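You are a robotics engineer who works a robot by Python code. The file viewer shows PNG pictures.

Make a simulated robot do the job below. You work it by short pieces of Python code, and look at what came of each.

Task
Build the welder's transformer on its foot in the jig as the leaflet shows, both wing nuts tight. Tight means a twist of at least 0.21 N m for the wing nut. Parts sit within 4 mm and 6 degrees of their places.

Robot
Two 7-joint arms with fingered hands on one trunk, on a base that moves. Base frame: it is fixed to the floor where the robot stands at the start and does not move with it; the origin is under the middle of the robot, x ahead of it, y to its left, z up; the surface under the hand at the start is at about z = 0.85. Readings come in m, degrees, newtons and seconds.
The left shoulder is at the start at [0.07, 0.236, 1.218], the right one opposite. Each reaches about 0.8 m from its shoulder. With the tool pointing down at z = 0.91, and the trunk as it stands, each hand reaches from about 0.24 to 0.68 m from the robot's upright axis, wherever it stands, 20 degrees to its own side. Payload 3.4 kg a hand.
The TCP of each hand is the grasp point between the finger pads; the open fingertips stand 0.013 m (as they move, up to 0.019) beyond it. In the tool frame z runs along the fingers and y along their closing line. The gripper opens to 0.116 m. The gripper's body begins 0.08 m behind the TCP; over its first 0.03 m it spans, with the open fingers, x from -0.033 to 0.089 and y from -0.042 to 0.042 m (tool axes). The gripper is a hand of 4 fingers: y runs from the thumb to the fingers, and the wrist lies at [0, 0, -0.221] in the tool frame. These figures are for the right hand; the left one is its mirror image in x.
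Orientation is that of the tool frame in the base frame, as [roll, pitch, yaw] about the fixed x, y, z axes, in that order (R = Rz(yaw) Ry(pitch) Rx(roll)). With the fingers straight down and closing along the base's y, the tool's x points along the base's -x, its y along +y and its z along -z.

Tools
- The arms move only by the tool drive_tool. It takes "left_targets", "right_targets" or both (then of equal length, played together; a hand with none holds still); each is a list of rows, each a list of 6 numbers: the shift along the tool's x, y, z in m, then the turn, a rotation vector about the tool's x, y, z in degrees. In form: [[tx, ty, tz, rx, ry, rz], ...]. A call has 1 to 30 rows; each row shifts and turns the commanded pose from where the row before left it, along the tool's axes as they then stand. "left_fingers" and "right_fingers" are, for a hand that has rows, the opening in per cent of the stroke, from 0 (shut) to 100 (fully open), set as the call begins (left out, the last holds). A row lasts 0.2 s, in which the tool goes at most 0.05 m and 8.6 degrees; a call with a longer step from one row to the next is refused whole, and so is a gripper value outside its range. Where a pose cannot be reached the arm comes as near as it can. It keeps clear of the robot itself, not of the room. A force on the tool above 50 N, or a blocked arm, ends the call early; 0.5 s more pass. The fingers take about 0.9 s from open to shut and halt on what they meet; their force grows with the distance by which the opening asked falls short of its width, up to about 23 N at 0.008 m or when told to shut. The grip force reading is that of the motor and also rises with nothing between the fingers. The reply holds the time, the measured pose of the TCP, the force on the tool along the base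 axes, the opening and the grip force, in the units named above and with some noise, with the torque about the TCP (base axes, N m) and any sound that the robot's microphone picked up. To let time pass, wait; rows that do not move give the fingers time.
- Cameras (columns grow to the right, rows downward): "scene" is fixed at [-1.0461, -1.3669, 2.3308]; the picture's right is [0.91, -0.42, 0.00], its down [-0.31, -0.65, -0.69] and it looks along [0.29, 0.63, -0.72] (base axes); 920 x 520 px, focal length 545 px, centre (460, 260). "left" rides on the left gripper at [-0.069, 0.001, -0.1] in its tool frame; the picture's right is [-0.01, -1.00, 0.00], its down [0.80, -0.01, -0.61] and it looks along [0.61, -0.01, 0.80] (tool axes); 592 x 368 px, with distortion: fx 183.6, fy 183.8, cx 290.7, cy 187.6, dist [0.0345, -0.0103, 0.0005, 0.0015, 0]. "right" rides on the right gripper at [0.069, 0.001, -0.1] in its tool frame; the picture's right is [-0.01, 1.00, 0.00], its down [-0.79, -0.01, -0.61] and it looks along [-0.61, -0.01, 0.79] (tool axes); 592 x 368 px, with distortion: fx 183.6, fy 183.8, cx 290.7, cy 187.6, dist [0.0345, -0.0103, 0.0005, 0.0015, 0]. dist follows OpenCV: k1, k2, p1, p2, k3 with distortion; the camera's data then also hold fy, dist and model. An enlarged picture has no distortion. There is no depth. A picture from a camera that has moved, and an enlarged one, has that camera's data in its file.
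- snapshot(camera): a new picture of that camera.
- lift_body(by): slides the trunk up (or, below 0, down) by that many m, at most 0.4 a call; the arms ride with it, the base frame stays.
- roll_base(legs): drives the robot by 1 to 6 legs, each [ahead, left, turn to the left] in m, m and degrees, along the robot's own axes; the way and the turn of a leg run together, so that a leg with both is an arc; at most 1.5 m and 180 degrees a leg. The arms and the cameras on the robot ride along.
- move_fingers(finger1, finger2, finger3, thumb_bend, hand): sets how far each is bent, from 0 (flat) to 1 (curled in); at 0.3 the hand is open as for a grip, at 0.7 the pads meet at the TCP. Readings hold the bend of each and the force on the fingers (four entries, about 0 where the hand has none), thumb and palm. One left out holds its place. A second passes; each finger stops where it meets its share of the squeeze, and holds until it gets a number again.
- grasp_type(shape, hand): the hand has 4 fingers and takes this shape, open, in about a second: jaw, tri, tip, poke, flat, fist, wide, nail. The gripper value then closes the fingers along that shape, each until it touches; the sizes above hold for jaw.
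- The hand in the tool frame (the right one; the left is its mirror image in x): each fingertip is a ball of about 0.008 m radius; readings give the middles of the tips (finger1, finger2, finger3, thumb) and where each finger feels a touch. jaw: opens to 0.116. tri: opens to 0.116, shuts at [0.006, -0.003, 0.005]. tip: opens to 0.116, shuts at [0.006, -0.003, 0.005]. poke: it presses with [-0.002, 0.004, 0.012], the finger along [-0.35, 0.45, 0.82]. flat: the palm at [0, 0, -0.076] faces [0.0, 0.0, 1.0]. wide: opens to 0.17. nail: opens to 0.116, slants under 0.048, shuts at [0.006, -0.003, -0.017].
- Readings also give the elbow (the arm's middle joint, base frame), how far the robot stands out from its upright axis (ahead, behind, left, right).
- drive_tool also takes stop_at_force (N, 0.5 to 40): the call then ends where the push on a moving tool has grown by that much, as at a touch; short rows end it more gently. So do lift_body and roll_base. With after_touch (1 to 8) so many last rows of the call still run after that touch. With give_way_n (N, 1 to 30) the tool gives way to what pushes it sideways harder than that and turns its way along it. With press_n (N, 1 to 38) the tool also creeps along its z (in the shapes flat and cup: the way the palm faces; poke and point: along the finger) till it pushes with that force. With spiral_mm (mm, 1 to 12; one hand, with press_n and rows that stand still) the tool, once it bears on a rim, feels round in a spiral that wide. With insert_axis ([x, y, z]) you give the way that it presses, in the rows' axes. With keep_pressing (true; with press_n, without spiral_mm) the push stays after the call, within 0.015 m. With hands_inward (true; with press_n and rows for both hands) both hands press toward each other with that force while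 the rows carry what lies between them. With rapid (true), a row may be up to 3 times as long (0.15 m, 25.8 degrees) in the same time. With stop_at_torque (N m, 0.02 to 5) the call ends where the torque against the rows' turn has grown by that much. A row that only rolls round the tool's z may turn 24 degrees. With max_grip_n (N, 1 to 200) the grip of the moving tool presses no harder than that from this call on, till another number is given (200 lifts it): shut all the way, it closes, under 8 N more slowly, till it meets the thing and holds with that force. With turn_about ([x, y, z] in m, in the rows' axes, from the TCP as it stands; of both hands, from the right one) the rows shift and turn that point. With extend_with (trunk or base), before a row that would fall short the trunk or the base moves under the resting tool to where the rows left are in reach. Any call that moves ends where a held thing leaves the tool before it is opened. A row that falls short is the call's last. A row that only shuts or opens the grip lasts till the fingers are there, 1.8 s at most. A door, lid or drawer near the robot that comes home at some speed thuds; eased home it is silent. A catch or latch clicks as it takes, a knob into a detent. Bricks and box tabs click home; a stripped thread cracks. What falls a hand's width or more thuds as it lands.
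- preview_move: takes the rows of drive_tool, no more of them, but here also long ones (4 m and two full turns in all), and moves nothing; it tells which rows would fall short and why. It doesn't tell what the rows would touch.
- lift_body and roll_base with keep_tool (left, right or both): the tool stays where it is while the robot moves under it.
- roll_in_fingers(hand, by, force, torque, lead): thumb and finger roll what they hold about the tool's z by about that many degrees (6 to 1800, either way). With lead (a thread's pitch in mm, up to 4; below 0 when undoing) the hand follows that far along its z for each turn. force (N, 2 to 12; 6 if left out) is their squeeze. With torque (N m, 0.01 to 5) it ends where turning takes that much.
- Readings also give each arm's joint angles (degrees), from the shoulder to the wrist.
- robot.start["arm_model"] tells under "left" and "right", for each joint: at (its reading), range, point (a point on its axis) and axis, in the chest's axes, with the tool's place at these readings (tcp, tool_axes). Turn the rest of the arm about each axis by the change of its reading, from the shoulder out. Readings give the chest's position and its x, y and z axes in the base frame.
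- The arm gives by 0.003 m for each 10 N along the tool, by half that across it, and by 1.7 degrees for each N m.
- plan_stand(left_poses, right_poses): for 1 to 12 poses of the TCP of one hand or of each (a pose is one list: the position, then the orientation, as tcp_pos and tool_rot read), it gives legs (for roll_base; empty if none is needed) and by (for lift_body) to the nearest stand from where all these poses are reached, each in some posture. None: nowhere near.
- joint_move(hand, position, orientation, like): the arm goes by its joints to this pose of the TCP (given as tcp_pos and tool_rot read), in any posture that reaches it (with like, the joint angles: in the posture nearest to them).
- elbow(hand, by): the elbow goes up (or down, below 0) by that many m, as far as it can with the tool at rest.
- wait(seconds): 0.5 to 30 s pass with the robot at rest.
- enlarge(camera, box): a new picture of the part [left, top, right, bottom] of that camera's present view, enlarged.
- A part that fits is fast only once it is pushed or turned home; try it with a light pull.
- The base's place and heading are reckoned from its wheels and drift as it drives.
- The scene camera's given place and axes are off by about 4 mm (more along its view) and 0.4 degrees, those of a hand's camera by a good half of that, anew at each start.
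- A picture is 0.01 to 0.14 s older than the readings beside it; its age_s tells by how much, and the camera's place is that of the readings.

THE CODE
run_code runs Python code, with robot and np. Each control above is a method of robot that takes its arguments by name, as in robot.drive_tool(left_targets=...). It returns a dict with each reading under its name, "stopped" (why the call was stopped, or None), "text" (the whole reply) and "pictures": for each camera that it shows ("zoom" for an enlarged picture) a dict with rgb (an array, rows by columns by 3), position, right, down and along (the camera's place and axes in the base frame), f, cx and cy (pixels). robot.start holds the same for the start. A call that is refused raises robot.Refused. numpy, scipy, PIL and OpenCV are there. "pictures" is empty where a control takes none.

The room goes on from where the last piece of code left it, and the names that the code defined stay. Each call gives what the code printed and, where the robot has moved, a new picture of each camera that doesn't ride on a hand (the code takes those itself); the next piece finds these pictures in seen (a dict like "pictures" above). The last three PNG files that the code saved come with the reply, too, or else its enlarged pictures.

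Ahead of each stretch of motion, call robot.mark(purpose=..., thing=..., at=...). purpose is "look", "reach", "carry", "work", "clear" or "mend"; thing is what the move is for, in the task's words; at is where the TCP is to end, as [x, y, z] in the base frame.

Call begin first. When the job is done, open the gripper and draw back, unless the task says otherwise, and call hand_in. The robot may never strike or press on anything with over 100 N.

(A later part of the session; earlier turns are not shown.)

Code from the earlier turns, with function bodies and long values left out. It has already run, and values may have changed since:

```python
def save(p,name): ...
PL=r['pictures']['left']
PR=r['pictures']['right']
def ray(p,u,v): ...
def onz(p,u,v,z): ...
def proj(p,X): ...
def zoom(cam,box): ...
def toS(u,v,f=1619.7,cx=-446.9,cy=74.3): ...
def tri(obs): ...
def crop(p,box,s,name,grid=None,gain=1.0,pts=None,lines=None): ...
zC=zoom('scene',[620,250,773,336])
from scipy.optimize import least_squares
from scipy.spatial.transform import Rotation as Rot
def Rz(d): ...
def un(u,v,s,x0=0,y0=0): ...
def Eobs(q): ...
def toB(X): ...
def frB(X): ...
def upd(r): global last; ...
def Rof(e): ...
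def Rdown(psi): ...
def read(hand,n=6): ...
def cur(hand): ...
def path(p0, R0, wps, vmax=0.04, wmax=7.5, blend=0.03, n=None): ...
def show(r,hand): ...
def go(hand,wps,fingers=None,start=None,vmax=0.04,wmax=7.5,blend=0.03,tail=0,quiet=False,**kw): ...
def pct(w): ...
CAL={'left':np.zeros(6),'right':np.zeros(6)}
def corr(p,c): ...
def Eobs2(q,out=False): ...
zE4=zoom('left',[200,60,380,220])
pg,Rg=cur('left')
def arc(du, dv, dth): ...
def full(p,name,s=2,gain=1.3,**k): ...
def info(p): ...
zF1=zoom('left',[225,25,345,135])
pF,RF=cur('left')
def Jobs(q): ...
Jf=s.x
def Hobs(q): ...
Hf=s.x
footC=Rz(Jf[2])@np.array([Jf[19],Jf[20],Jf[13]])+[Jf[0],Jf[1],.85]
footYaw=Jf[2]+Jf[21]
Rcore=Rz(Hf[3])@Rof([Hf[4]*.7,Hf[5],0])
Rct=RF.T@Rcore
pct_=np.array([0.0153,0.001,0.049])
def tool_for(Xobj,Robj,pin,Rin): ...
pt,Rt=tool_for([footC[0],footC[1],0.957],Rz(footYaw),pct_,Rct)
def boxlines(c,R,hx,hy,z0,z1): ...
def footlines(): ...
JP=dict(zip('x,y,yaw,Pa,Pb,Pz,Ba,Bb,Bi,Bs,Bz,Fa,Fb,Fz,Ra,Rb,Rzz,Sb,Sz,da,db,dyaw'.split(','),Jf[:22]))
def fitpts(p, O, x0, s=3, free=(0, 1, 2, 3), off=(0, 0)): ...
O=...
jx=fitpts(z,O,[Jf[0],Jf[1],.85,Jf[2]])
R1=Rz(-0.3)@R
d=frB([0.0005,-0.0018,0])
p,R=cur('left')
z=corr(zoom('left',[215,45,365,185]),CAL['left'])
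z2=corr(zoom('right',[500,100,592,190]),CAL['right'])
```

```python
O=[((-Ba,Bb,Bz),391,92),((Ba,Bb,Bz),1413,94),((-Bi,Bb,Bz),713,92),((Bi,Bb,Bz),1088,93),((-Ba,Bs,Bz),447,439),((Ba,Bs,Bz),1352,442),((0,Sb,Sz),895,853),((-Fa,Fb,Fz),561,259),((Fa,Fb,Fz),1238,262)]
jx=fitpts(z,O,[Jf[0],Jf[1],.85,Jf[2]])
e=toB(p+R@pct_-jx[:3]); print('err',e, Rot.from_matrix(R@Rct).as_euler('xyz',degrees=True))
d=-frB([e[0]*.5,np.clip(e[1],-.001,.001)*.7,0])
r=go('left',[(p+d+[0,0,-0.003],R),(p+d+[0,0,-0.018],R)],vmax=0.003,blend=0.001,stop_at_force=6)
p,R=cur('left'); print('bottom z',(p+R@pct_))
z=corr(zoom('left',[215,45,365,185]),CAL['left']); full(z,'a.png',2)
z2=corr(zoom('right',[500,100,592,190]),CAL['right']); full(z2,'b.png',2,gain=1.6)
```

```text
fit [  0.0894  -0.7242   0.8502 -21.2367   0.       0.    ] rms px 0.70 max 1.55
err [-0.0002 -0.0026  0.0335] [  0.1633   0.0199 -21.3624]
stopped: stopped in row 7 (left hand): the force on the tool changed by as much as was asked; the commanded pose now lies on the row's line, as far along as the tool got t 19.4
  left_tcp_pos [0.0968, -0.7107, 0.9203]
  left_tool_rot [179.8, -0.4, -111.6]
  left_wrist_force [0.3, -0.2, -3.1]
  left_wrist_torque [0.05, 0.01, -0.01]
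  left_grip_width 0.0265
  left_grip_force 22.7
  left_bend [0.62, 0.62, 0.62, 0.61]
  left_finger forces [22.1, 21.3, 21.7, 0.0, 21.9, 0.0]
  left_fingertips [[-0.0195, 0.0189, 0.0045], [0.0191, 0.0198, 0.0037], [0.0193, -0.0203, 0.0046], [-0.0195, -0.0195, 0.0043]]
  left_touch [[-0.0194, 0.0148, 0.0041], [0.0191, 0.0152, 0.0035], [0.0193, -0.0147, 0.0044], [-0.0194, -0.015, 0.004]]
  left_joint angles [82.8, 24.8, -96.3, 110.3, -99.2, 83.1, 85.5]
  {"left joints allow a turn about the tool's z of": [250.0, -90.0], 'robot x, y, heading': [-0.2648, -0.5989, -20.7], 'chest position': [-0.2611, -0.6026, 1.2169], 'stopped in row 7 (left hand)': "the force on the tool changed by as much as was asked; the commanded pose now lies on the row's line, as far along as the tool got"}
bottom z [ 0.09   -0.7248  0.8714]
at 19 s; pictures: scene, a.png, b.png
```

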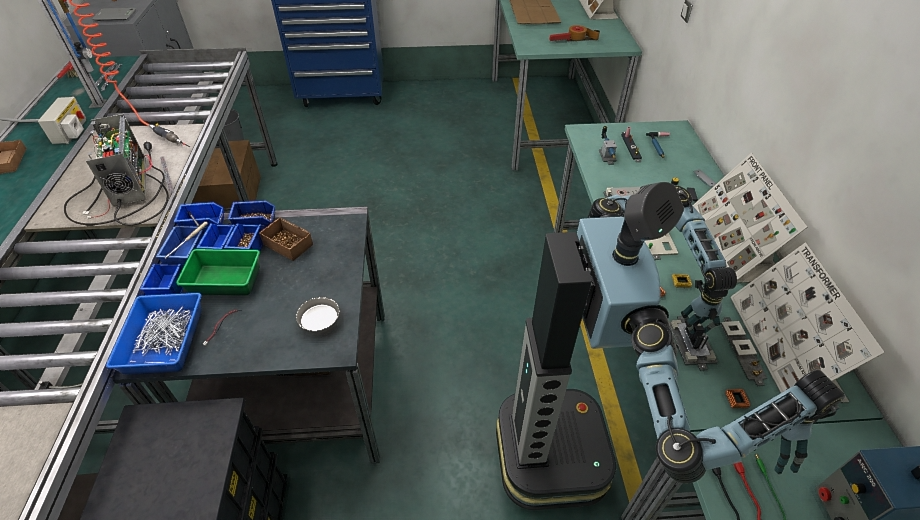

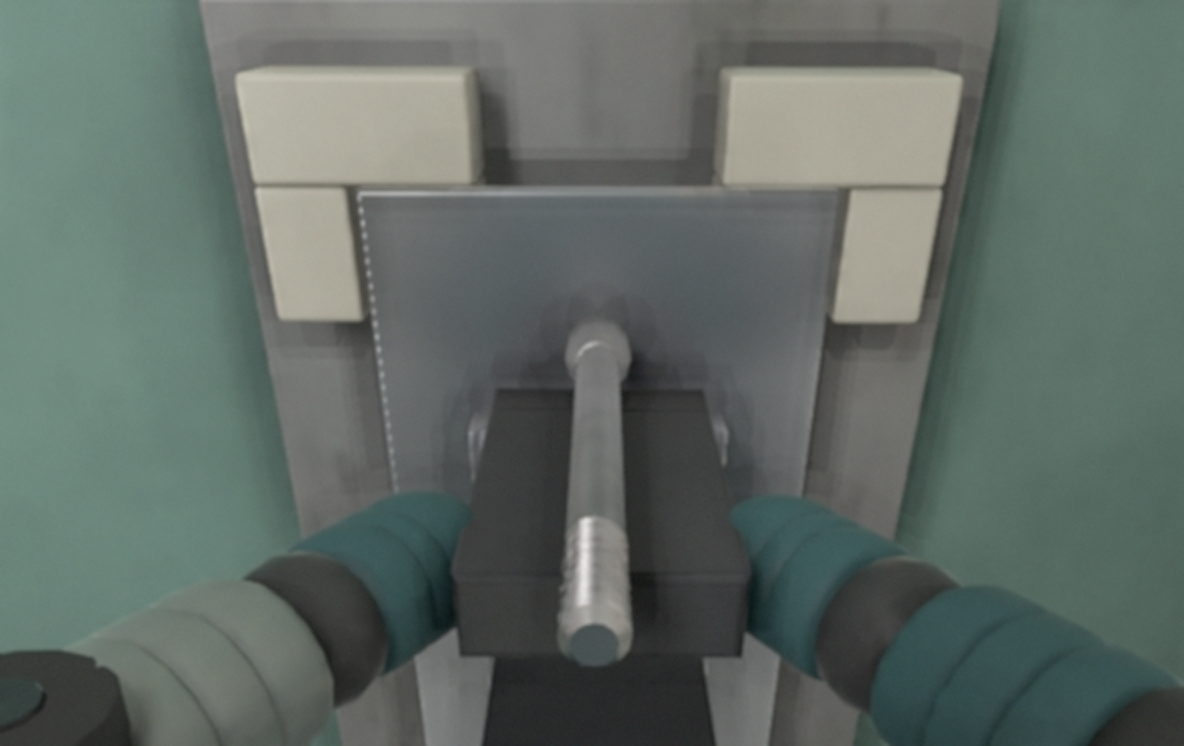

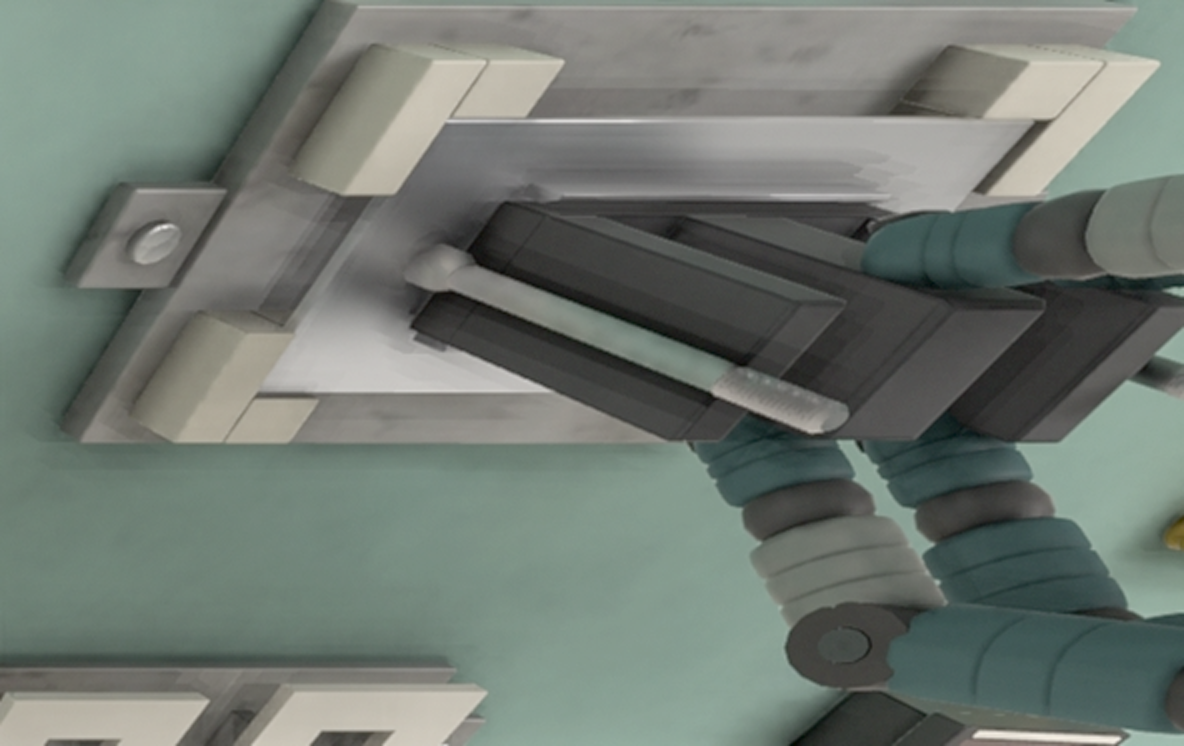

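```python
O=[((-Ba,Bb,Bz),236,75),((Ba,Bb,Bz),962,77),((-Bi,Bb,Bz),466,75),((Bi,Bb,Bz),730,76),((-Ba,Bs,Bz),279,320),((Ba,Bs,Bz),919,322),((0,Sb,Sz),595,645),((-Fa,Fb,Fz),359,194),((Fa,Fb,Fz),838,196)]
jx=fitpts(z,O,[Jf[0],Jf[1],.85,Jf[2]],s=2)
print('err',toB(p+R@pct_-jx[:3]))
print('core end',toB(onz(z,*un(599.5,390,2),jx[2]+Fz+.0005)-jx[:3]))
print('right cam: core corners',toB(onz(z2,*un(507,202,2),.871)-onz(z2,*un(430,262,2),.871)),toB(onz(z2,*un(411,324,2),.871)-onz(z2,*un(430,262,2),.871)))
# scene frame -> present frame
def s2c(X): return Rz(Jf[2]-Jf[37])@(np.array(X)-Jf[34:37])+[Jf[0],Jf[1],.85]
crop(zC,(120,120,460,320),5,'a.png')
zD=zoom('scene',[680,350,833,436]); crop(zD,(240,170,460,380),5,'b.png')
```

```text
fit [  0.0889  -0.7252   0.8504 -21.2622   0.       0.    ] rms px 0.83 max 1.54
err [0.0008 0.0008 0.021 ]
core end [0.0004 0.0391 0.021 ]
right cam: core corners [-0.0136  0.0075  0.    ] [0.0148 0.0061 0.    ]
at 19 s; pictures: a.png, b.png
```

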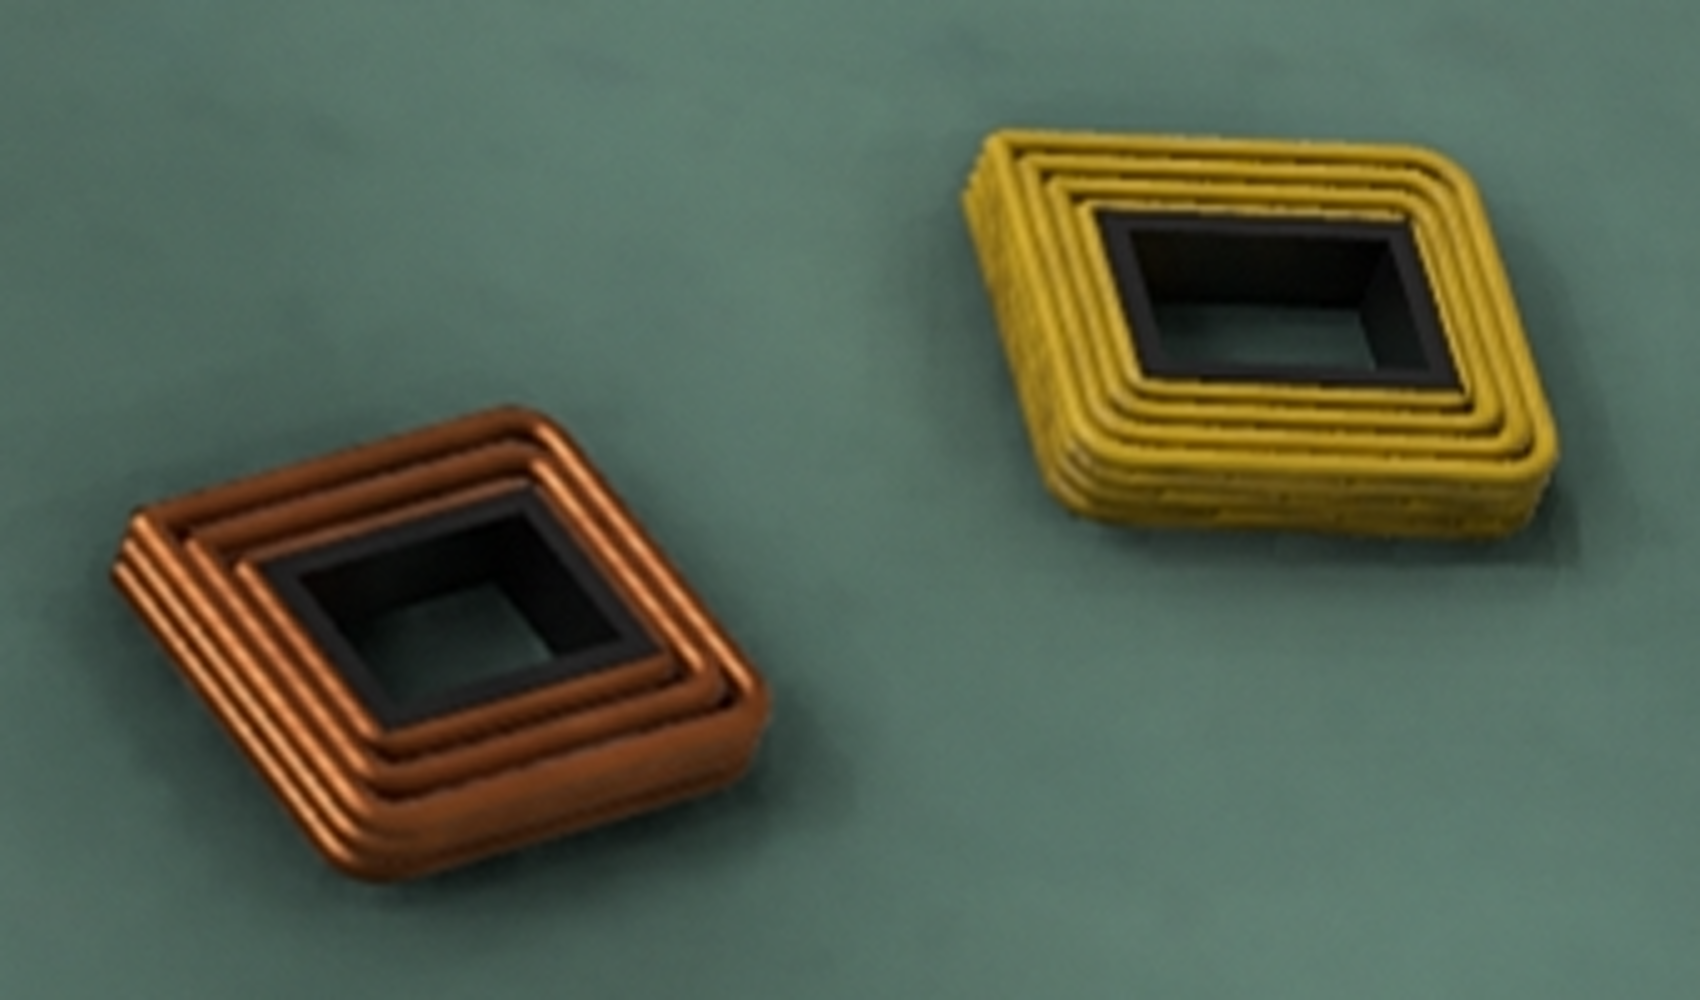

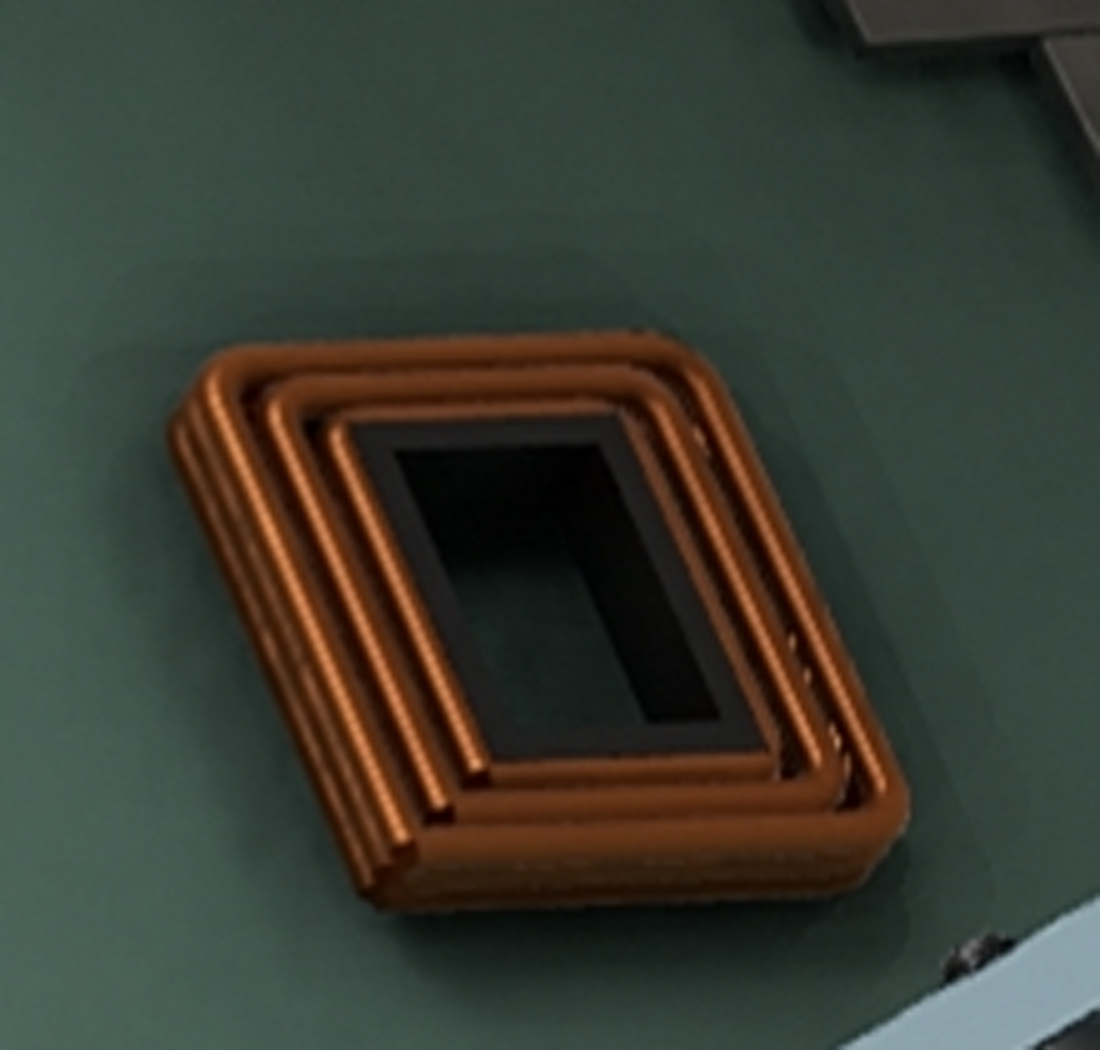

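```python
def rect(P):
    P=np.array(P);c=P.mean(0)
    e1=(P[1]-P[0]+P[2]-P[3])/2;e2=(P[0]-P[3]+P[1]-P[2])/2
    a1=np.degrees(np.arctan2(e1[1],e1[0]));a2=np.degrees(np.arctan2(e2[1],e2[0]))-90
    a2=(a2-a1+90)%180-90+a1
    return c,np.linalg.norm(e1),np.linalg.norm(e2),a1,a2
zt=Jf[36]+0.0135
CO={}
for n,pic,off,outer,inner,bot in (('c1',zC,(120,120),[(259,565),(530,483),(669,647),(388,733)],[(298,575),(520,510),(625,638),(398,708)],(490,580)),
   ('cy',zC,(120,120),[(1093,210),(1408,220),(1463,392),(1143,378)],[(1128,231),(1390,240),(1431,372),(1165,362)],(1357,307)),
   ('c3',zD,(240,170),[(348,422),(618,413),(771,750),(491,762)],[(396,451),(594,443),(720,720),(520,728)],(566,545))):
    for pts in(outer,inner):
        rr=rect([s2c(onz(pic,*un(u,v,5,*off),zt)) for u,v in pts]);print(n,rr[0],toB(rr[0]),np.round(rr[1:],4))
    b=onz(pic,*un(*bot,5,*off),Jf[36]);o,d=ray(pic,*un(*inner[1],5,*off));t=((b-o)[:2]@d[:2])/(d[:2]@d[:2]);print(' height',(o+t*d)[2]-Jf[36])
    CO[n]=(rr[0],(rr[3]+rr[4])/2)
# camera in tool, averaged
samples={'left':[(PL,np.array(robot.start['left_tcp_pos']),Rof(robot.start['left_tool_rot'])),(zE4,pg,Rg),(zF1,pF,RF),(robot.snapshot(camera='left')['pictures']['left'],*cur('left'))],
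 'right':[(PR,np.array(robot.start['right_tcp_pos']),Rof(robot.start['right_tool_rot'])),(robot.snapshot(camera='right')['pictures']['right'],*cur('right'))]}
for h in samples:
    for pic,p_,R_ in samples[h]:
        M=np.array([pic['right'],pic['down'],pic['along']]).T
        print(h,R_.T@(pic['position']-p_),Rot.from_matrix(R_.T@M).as_euler('xyz',degrees=True))
```

```text
c1 [ 0.1179 -0.5     0.8635] [ 0.2892 -0.4245  0.8635] [ 0.038   0.0274 -5.0753 -4.9783]
c1 [ 0.1176 -0.5     0.8635] [ 0.289  -0.4247  0.8635] [ 0.0309  0.0214 -5.2808 -5.8149]
 height 0.012822973267364146
cy [ 0.2377 -0.5027  0.8635] [ 0.402  -0.3841  0.8635] [  0.0376   0.0273 -28.019  -28.0283]
cy [ 0.2377 -0.5029  0.8635] [ 0.4022 -0.3843  0.8635] [  0.0312   0.0211 -27.88   -28.5511]
 height 0.012300999328031192
c3 [ 0.0683 -0.9461  0.8635] [ 0.4028 -0.8587  0.8635] [  0.0279   0.0377 -22.6891 -22.8551]
c3 [ 0.0685 -0.946   0.8635] [ 0.403  -0.8587  0.8635] [  0.0202   0.0309 -22.559  -22.1393]
 height 0.01602334454712917
left [-0.0689  0.0003 -0.0989] [-37.2023   0.0565 -90.4927]
left [-0.0691  0.0014 -0.1007] [-37.5026   0.1107 -90.48  ]
left [-0.0682  0.0007 -0.0999] [-37.3263  -0.0713 -90.5423]
left [-0.0676  0.0012 -0.1011] [-37.4521  -0.1173 -90.4528]
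right [ 0.0695  0.0004 -0.099 ] [-37.4036  -0.0356  90.4603]
right [ 0.0704 -0.0007 -0.0989] [-37.3303   0.0054  90.3678]
at 19 s; pictures: none, as the robot has not moved
```

```python
TC={'left':(np.array([-0.0687,0.001,-0.1001]),Rof([-37.37,0,-90.49])),'right':(np.array([0.0693,0.0006,-0.0997]),Rof([-37.37,0,90.45]))}
def shot(hand,box):
    raw=zoom(hand,box); M=np.array([raw['right'],raw['down'],raw['along']]).T
    U,_,Vt=np.linalg.svd(M);M=U@Vt
    R=M@TC[hand][1].T; p=raw['position']-R@TC[hand][0]
    q=corr(raw,CAL[hand]); q['tool']=(p,R); q['raw']=raw
    return q
p,R=cur('left')
robot.mark(purpose='clear',thing='E core',at=[float(x) for x in p+[0,0,0.055]])
r=upd(robot.drive_tool(left_targets=[[0]*6],left_fingers=pct(0.084)))
g1=CO['c1'][0].copy(); g1[2]=0.8645; psi1=CO['c1'][1]-90
robot.mark(purpose='reach',thing='first copper coil',at=[float(x) for x in g1])
r=go('left',[(p+[0,0,0.062],R),(g1+[0,-0.02,0.11],Rdown(psi1)),(g1+[0,0,0.045],Rdown(psi1))],vmax=0.035,blend=0.025)
z=shot('left',[200,80,380,230]); full(z,'a.png',3,gain=1.5); print(z['tool'][0])
z2=shot('right',[500,100,592,190]); full(z2,'b.png',2,gain=1.6)
```

```text
stopped: None t 23.4
  left_tcp_pos [0.119, -0.498, 0.9101]
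  left_tool_rot [179.9, 0.1, -95.8]
  left_wrist_force [0.0, -0.1, 0.9]
  left_wrist_torque [0.01, 0.0, 0.0]
  left_grip_width 0.0821
  left_grip_force 0.0
  left_bend [0.41, 0.41, 0.41, 0.42]
  left_finger forces [0.1, 0.0, 0.1, 0.1, 0.0, 0.1]
  left_fingertips [[-0.0197, 0.0501, 0.0035], [0.019, 0.0503, 0.0037], [0.0196, -0.0497, 0.0037], [-0.0185, -0.0499, 0.0039]]
  left_joint angles [77.3, 73.3, -96.2, 137.1, -106.1, 80.4, 80.4]
  {"left joints allow a turn about the tool's z of": [250.0, -90.0], 'robot x, y, heading': [-0.2648, -0.5989, -20.7], 'chest position': [-0.263, -0.6006, 1.2173]}
[ 0.1186 -0.4976  0.9098]
at 23 s; pictures: scene, a.png, b.png
```

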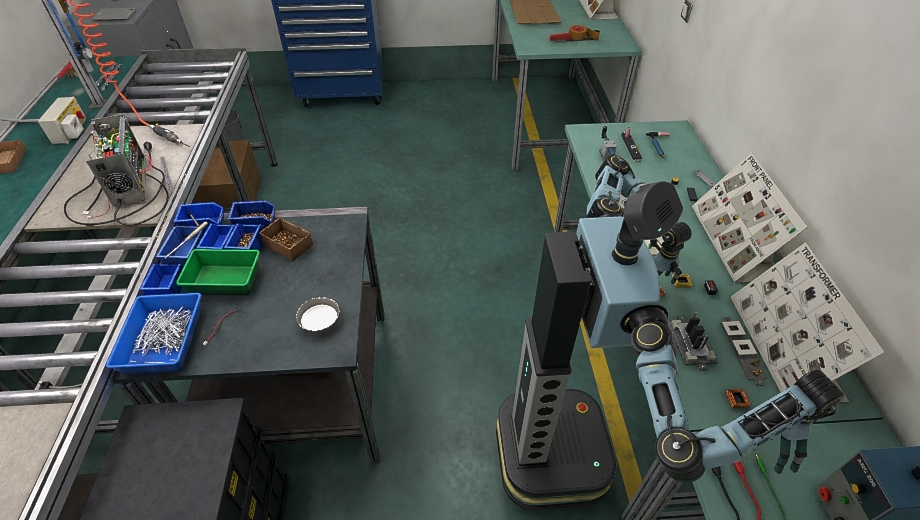

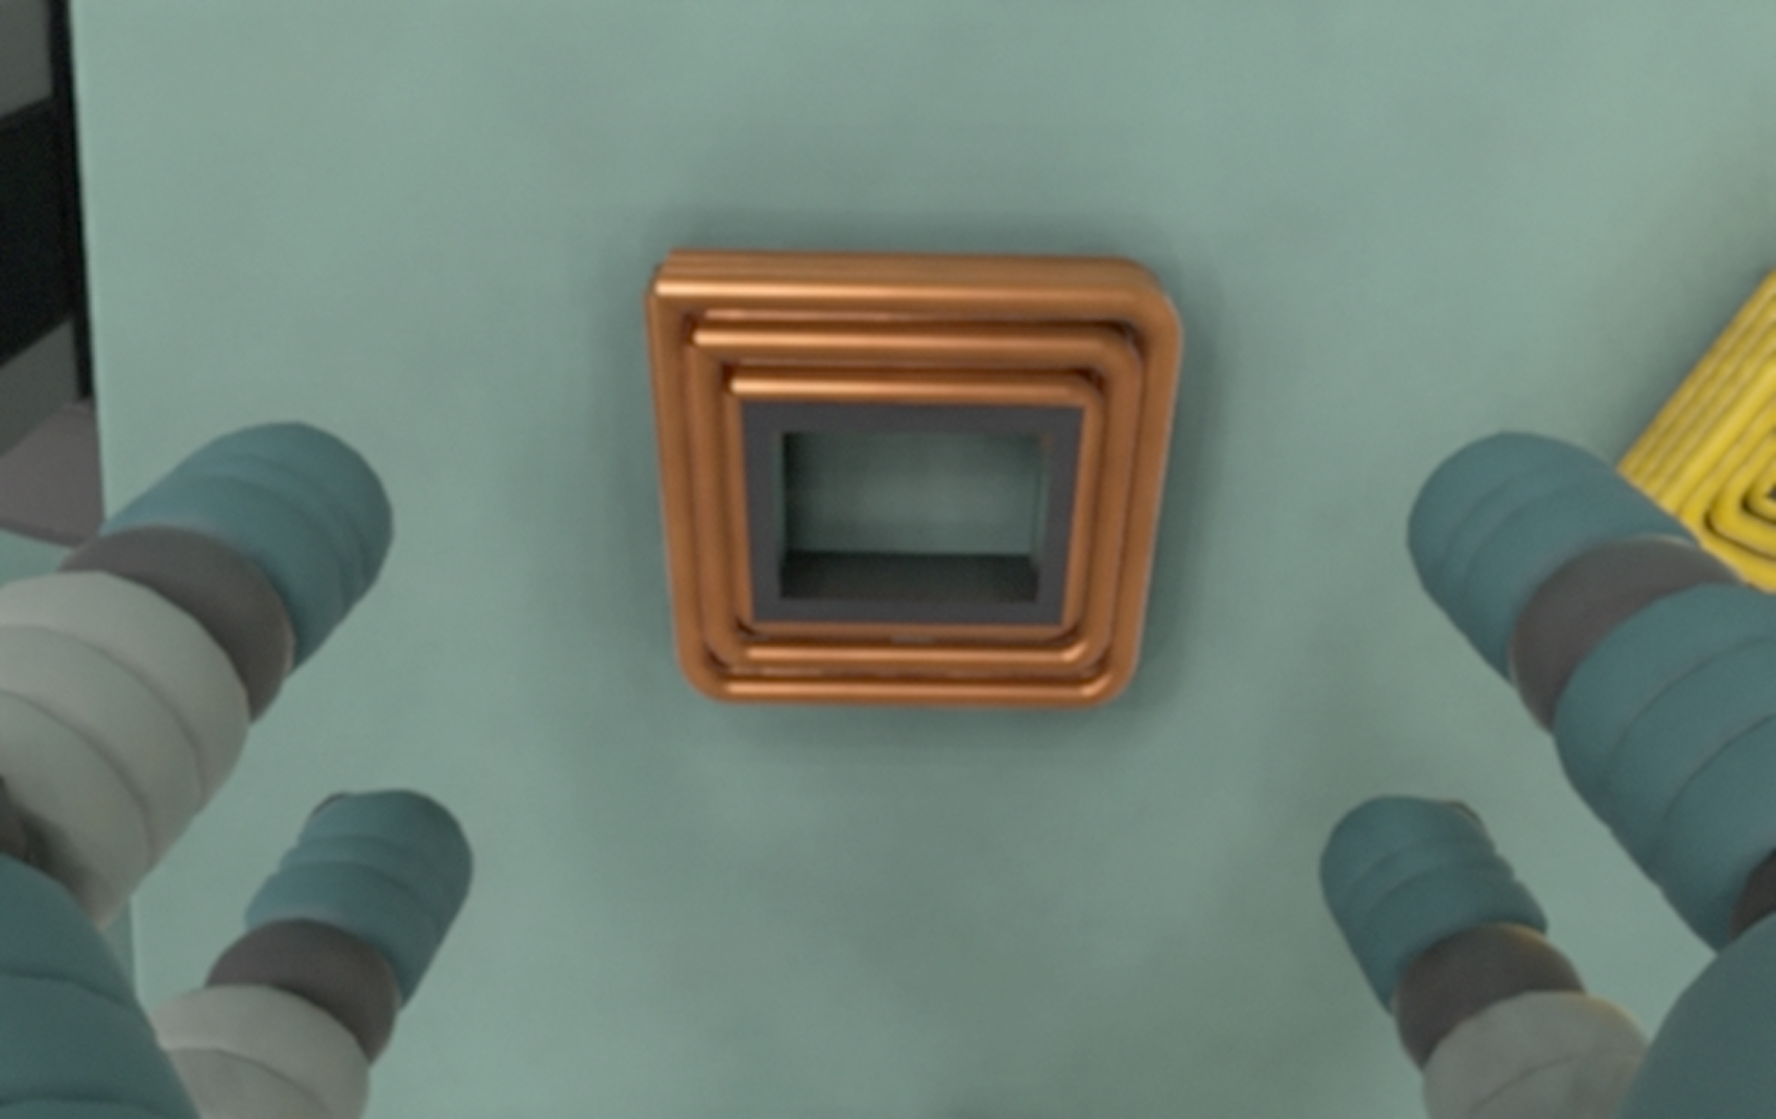

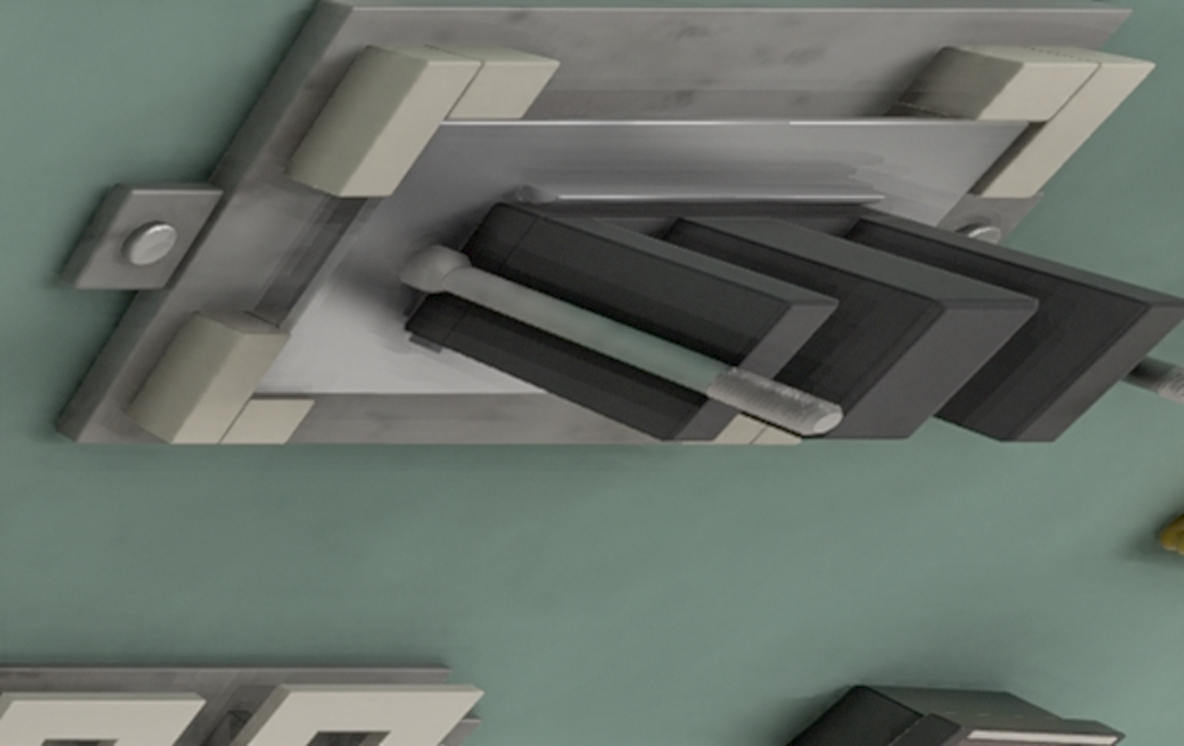

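```python
from scipy.ndimage import map_coordinates, gaussian_filter
def poseR(x): return Rz(x[3])@Rof([x[4],x[5],0])
def edgefit(p,segs,x0,free=(0,1,2,3),rng=(8,4,2.5),extra=0,npts=14,verbose=True):
    # segs: list of (A,B) local points or function(extra params)->list ; x0: x,y,z,yaw,roll,pitch(+extra)
    x=np.r_[x0,np.zeros(max(0,6-len(x0)))].astype(float); free=list(free)
    im=np.sqrt(p['rgb'].astype(float)); im=np.stack([gaussian_filter(im[...,k],.7) for k in range(3)],-1)
    sf=segs if callable(segs) else (lambda e:segs)
    ts=np.linspace(.06,.94,npts)
    def pts(x):
        S=sf(x[6:]);Rm=poseR(x)
        P=np.array([np.array(A)*(1-t)+np.array(B)*t for A,B in S for t in ts]);D=np.array([np.array(B)-np.array(A) for A,B in S for t in ts],float)
        D/=np.linalg.norm(D,axis=1)[:,None]
        uv=proj(p,P@Rm.T+x[:3]);uv2=proj(p,(P+D*1e-4)@Rm.T+x[:3]);t_=uv2-uv;t_/=np.linalg.norm(t_,axis=1)[:,None]
        return uv,t_
    for rg in rng:
        uv,t_=pts(x);n=np.stack([-t_[:,1],t_[:,0]],1);ss=np.arange(-rg-1,rg+1.01,.25)
        prof=0
        for o in(-1,0,1):
            Q=uv[:,None]+ss[None,:,None]*n[:,None]+o*t_[:,None]
            prof=prof+np.stack([map_coordinates(im[...,k],[Q[...,1],Q[...,0]],order=1,mode='nearest') for k in range(3)],-1)
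        g=np.linalg.norm(prof[:,4:]-prof[:,:-4],axis=-1);sm=ss[2:-2]
        k=np.argmax(g*np.exp(-.5*(sm/(rg*1.5))**2),1);tg=uv+n*sm[k][:,None]
        H_,W_=im.shape[:2];w=np.minimum(g[np.arange(len(k)),k]/3,1)*((uv[:,0]>2)&(uv[:,0]<W_-3)&(uv[:,1]>2)&(uv[:,1]<H_-3))
        def f(q):
            y=x.copy();y[free]=q;return w*((pts(y)[0]-tg)*n).sum(1)
        r=least_squares(f,x[free],loss='cauchy',f_scale=.5,x_scale='jac');x[free]=r.x
    if verbose: print('edgefit',x,'med %.2f inl %.2f'%(np.median(np.abs(r.fun)),np.mean(np.abs(r.fun)<.8)))
    return x
def rsegs(a,b,z=0): return [((-a,b,z),(a,b,z)),((a,b,z),(a,-b,z)),((a,-b,z),(-a,-b,z)),((-a,-b,z),(-a,b,z))]
def wl(segs,x): return [(poseR(x)@np.array(A)+x[:3],poseR(x)@np.array(B)+x[:3]) for A,B in segs]
for pts in([(741,401),(1084,407),(1062,626),(753,621)],[(775,431),(1050,435),(1037,602),(779,598)]):
    rr=rect([onz(z,*un(u,v,3),.8635) for u,v in pts]);print(rr[0],np.round(rr[1:],4))
b=onz(z,*un(909,553,3),.85);o,d=ray(z,*un(908,600,3));t=((b-o)[:2]@d[:2])/(d[:2]@d[:2]);print(' height',(o+t*d)[2]-.85)
xc=edgefit(z,lambda e:rsegs(e[0],e[1]),[*rr[0],rr[3],0,0,.019,.0137],free=(0,1,3,6,7))
BOB=rsegs(xc[6],xc[7])
print('outer',[Rz(-xc[3])@(onz(z,*un(u,v,3),.861)-xc[:3]) for u,v in((663,480),(1162,480),(910,707))])
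p,R=z['tool']; print(R.T@(xc[:3]-p))
```

```text
[ 0.1187 -0.498   0.8635] [ 0.0373  0.0273 -6.2527 -6.0923]
[ 0.1187 -0.498   0.8635] [ 0.0305  0.0208 -6.1435 -6.2963]
 height 0.012132055247386031
edgefit [ 0.1187 -0.4974  0.8635 -6.223   0.      0.      0.0187  0.0142] med 0.21 inl 0.95
outer [array([-0.0282,  0.0027, -0.0025]), array([ 0.0288,  0.0037, -0.0025]), array([ 0.0007, -0.0279, -0.0025])]
[ 0.     -0.0001  0.0463]
at 23 s; pictures: none, as the robot has not moved
```

```python
BOB=rsegs(.01865,.01365)
g=np.array([0.1186,-0.4982,0.8637]); 
r=go('left',[(g,Rdown(-96.2))],start=z['tool'],vmax=0.02,quiet=True)
print(r['left_tcp_pos'],r['left_wrist_force'])
r=upd(robot.drive_tool(left_targets=[[0]*6],left_fingers=0,max_grip_n=10)); show(r,'left')
z=shot('left',[200,100,380,270]); full(z,'a.png',3,gain=1.5)
```

```text
[0.1191, -0.4989, 0.8642] [0.1, -0.9, -0.6]
stopped: None t 26.3
  left_tcp_pos [0.1192, -0.4988, 0.864]
  left_tool_rot [180.0, -0.3, -96.1]
  left_wrist_force [0.5, -0.4, 0.1]
  left_mean force [0.19, 0.08, 0.09]
  left_wrist_torque [0.02, 0.04, 0.02]
  left_grip_width 0.053
  left_grip_force 9.7
  left_bend [0.52, 0.52, 0.52, 0.51]
  left_finger forces [8.3, 7.9, 8.0, 0.1, 8.8, 0.0]
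  left_fingertips [[-0.0195, 0.0355, 0.0057], [0.0198, 0.0348, 0.0054], [0.0198, -0.0357, 0.005], [-0.0195, -0.0335, 0.0042]]
  left_touch [[-0.0193, 0.0285, 0.0053], [0.019, 0.0296, 0.0054], [0.0182, -0.0292, 0.0053], [-0.0191, -0.0291, 0.0034]]
  left_joint angles [74.5, 70.4, -102.7, 132.9, -113.0, 73.7, 80.8]
  {"left joints allow a turn about the tool's z of": [250.0, -90.0], 'robot x, y, heading': [-0.2648, -0.5989, -20.7], 'chest position': [-0.2627, -0.6006, 1.2174]}
at 26 s; pictures: scene, a.png
```

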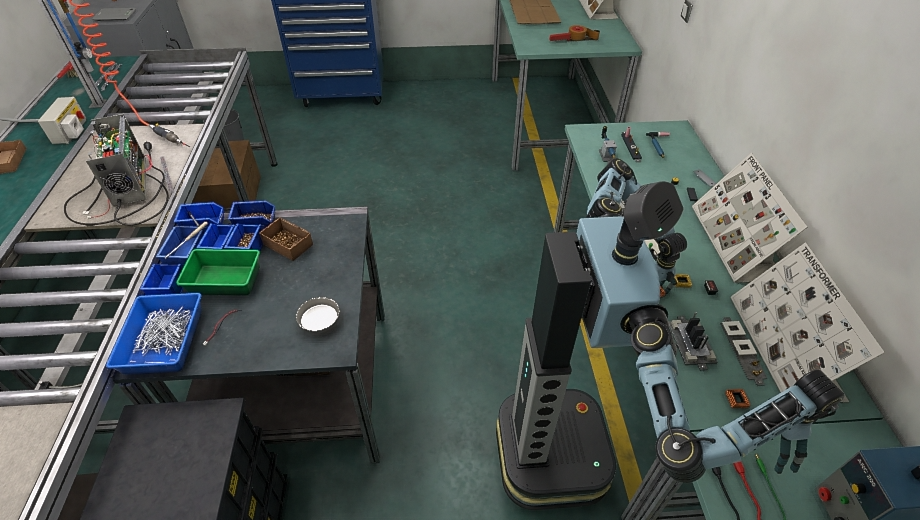

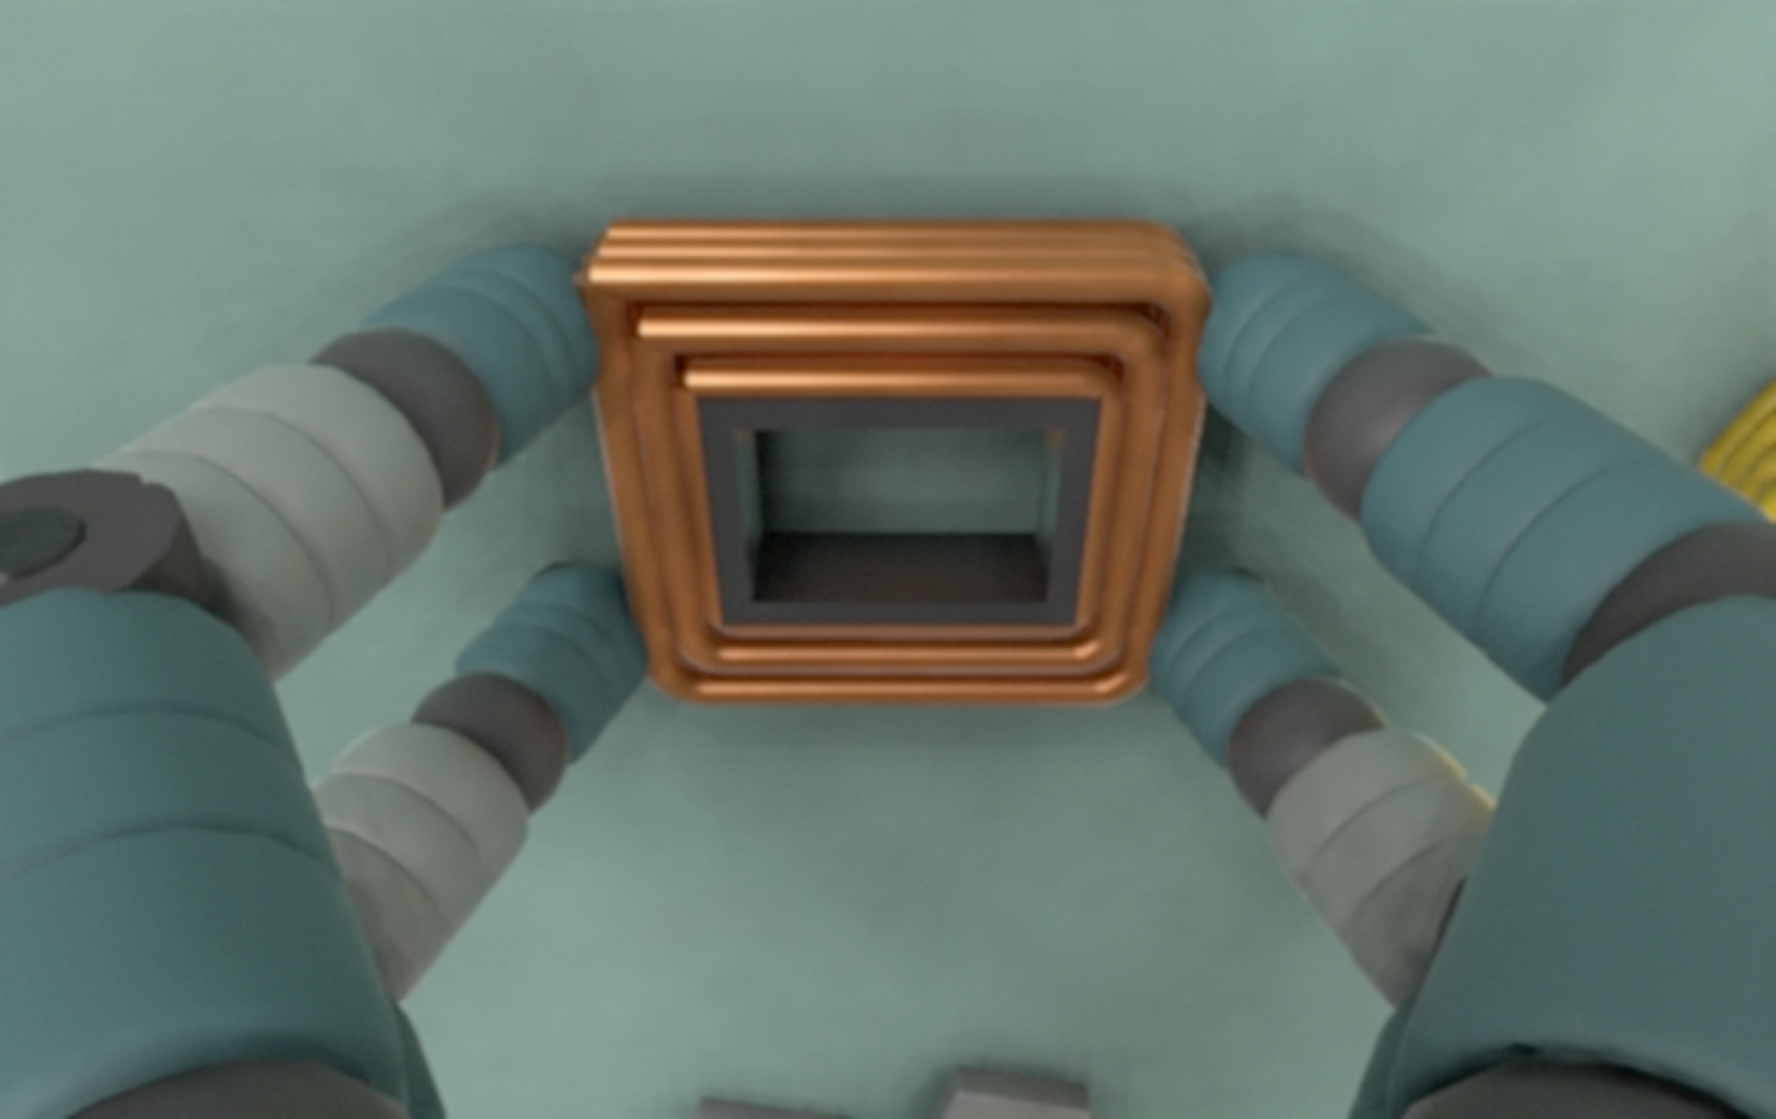

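```python
def intool(z,x):
    p,R=z['tool']; return R.T@(x[:3]-p),R.T@poseR(x)
xc=fitpts(z,[((-.01865,.01365,0),697,396),((.01865,.01365,0),1103,398),((.01865,-.01365,0),1076,626),((-.01865,-.01365,0),724,625)],[.1187,-.498,.863,-6.2])
pin,Rin=intool(z,xc); print(pin)
coreC=np.array([0.0892,-0.7246,0.8705])+frB([0.0003,-0.0008,0]); coreYaw=-21.25
legTop=0.8705+0.0578
robot.mark(purpose='carry',thing='first copper coil',at=[float(coreC[0]),float(coreC[1]),0.893])
pt,Rt=tool_for([coreC[0],coreC[1],legTop+0.0125+0.006],Rz(coreYaw),pin,Rin)
p,R=z['tool']
r=go('left',[(p+[0,0,0.05],R),(pt+frB([0,0.09,0.04]),Rt),(pt+[0,0,0.04],Rt),(pt,Rt)],start=z['tool'],vmax=0.032,blend=0.02)
z=shot('left',[200,70,380,240]); full(z,'a.png',3,gain=1.5)
z2=shot('right',[500,100,592,190]); full(z2,'b.png',2,gain=1.6)
```

```text
fit [ 0.1178 -0.4982  0.8643 -5.8332  0.      0.    ] rms px 0.24 max 0.41
[-0.0017  0.0009 -0.0001]
stopped: None t 30.0
  left_tcp_pos [0.0906, -0.7269, 0.9468]
  left_tool_rot [179.8, -0.1, -111.4]
  left_wrist_force [-0.9, -0.4, -2.0]
  left_wrist_torque [-0.02, -0.02, 0.02]
  left_grip_width 0.0528
  left_grip_force 10.1
  left_bend [0.52, 0.52, 0.52, 0.51]
  left_finger forces [8.6, 8.3, 8.3, 0.0, 8.8, 0.0]
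  left_fingertips [[-0.0195, 0.0355, 0.0057], [0.0198, 0.0348, 0.0054], [0.0198, -0.0357, 0.005], [-0.0195, -0.0335, 0.0042]]
  left_touch [[-0.0192, 0.0294, 0.0045], [0.0193, 0.0289, 0.0052], [0.0184, -0.0291, 0.0048], [-0.0187, -0.0291, 0.0041]]
  left_joint angles [83.9, 21.4, -93.7, 108.5, -97.3, 86.0, 86.9]
  {"left joints allow a turn about the tool's z of": [250.0, -90.0], 'robot x, y, heading': [-0.2648, -0.5989, -20.7], 'chest position': [-0.2627, -0.6018, 1.2223]}
at 30 s; pictures: scene, a.png, b.png
```

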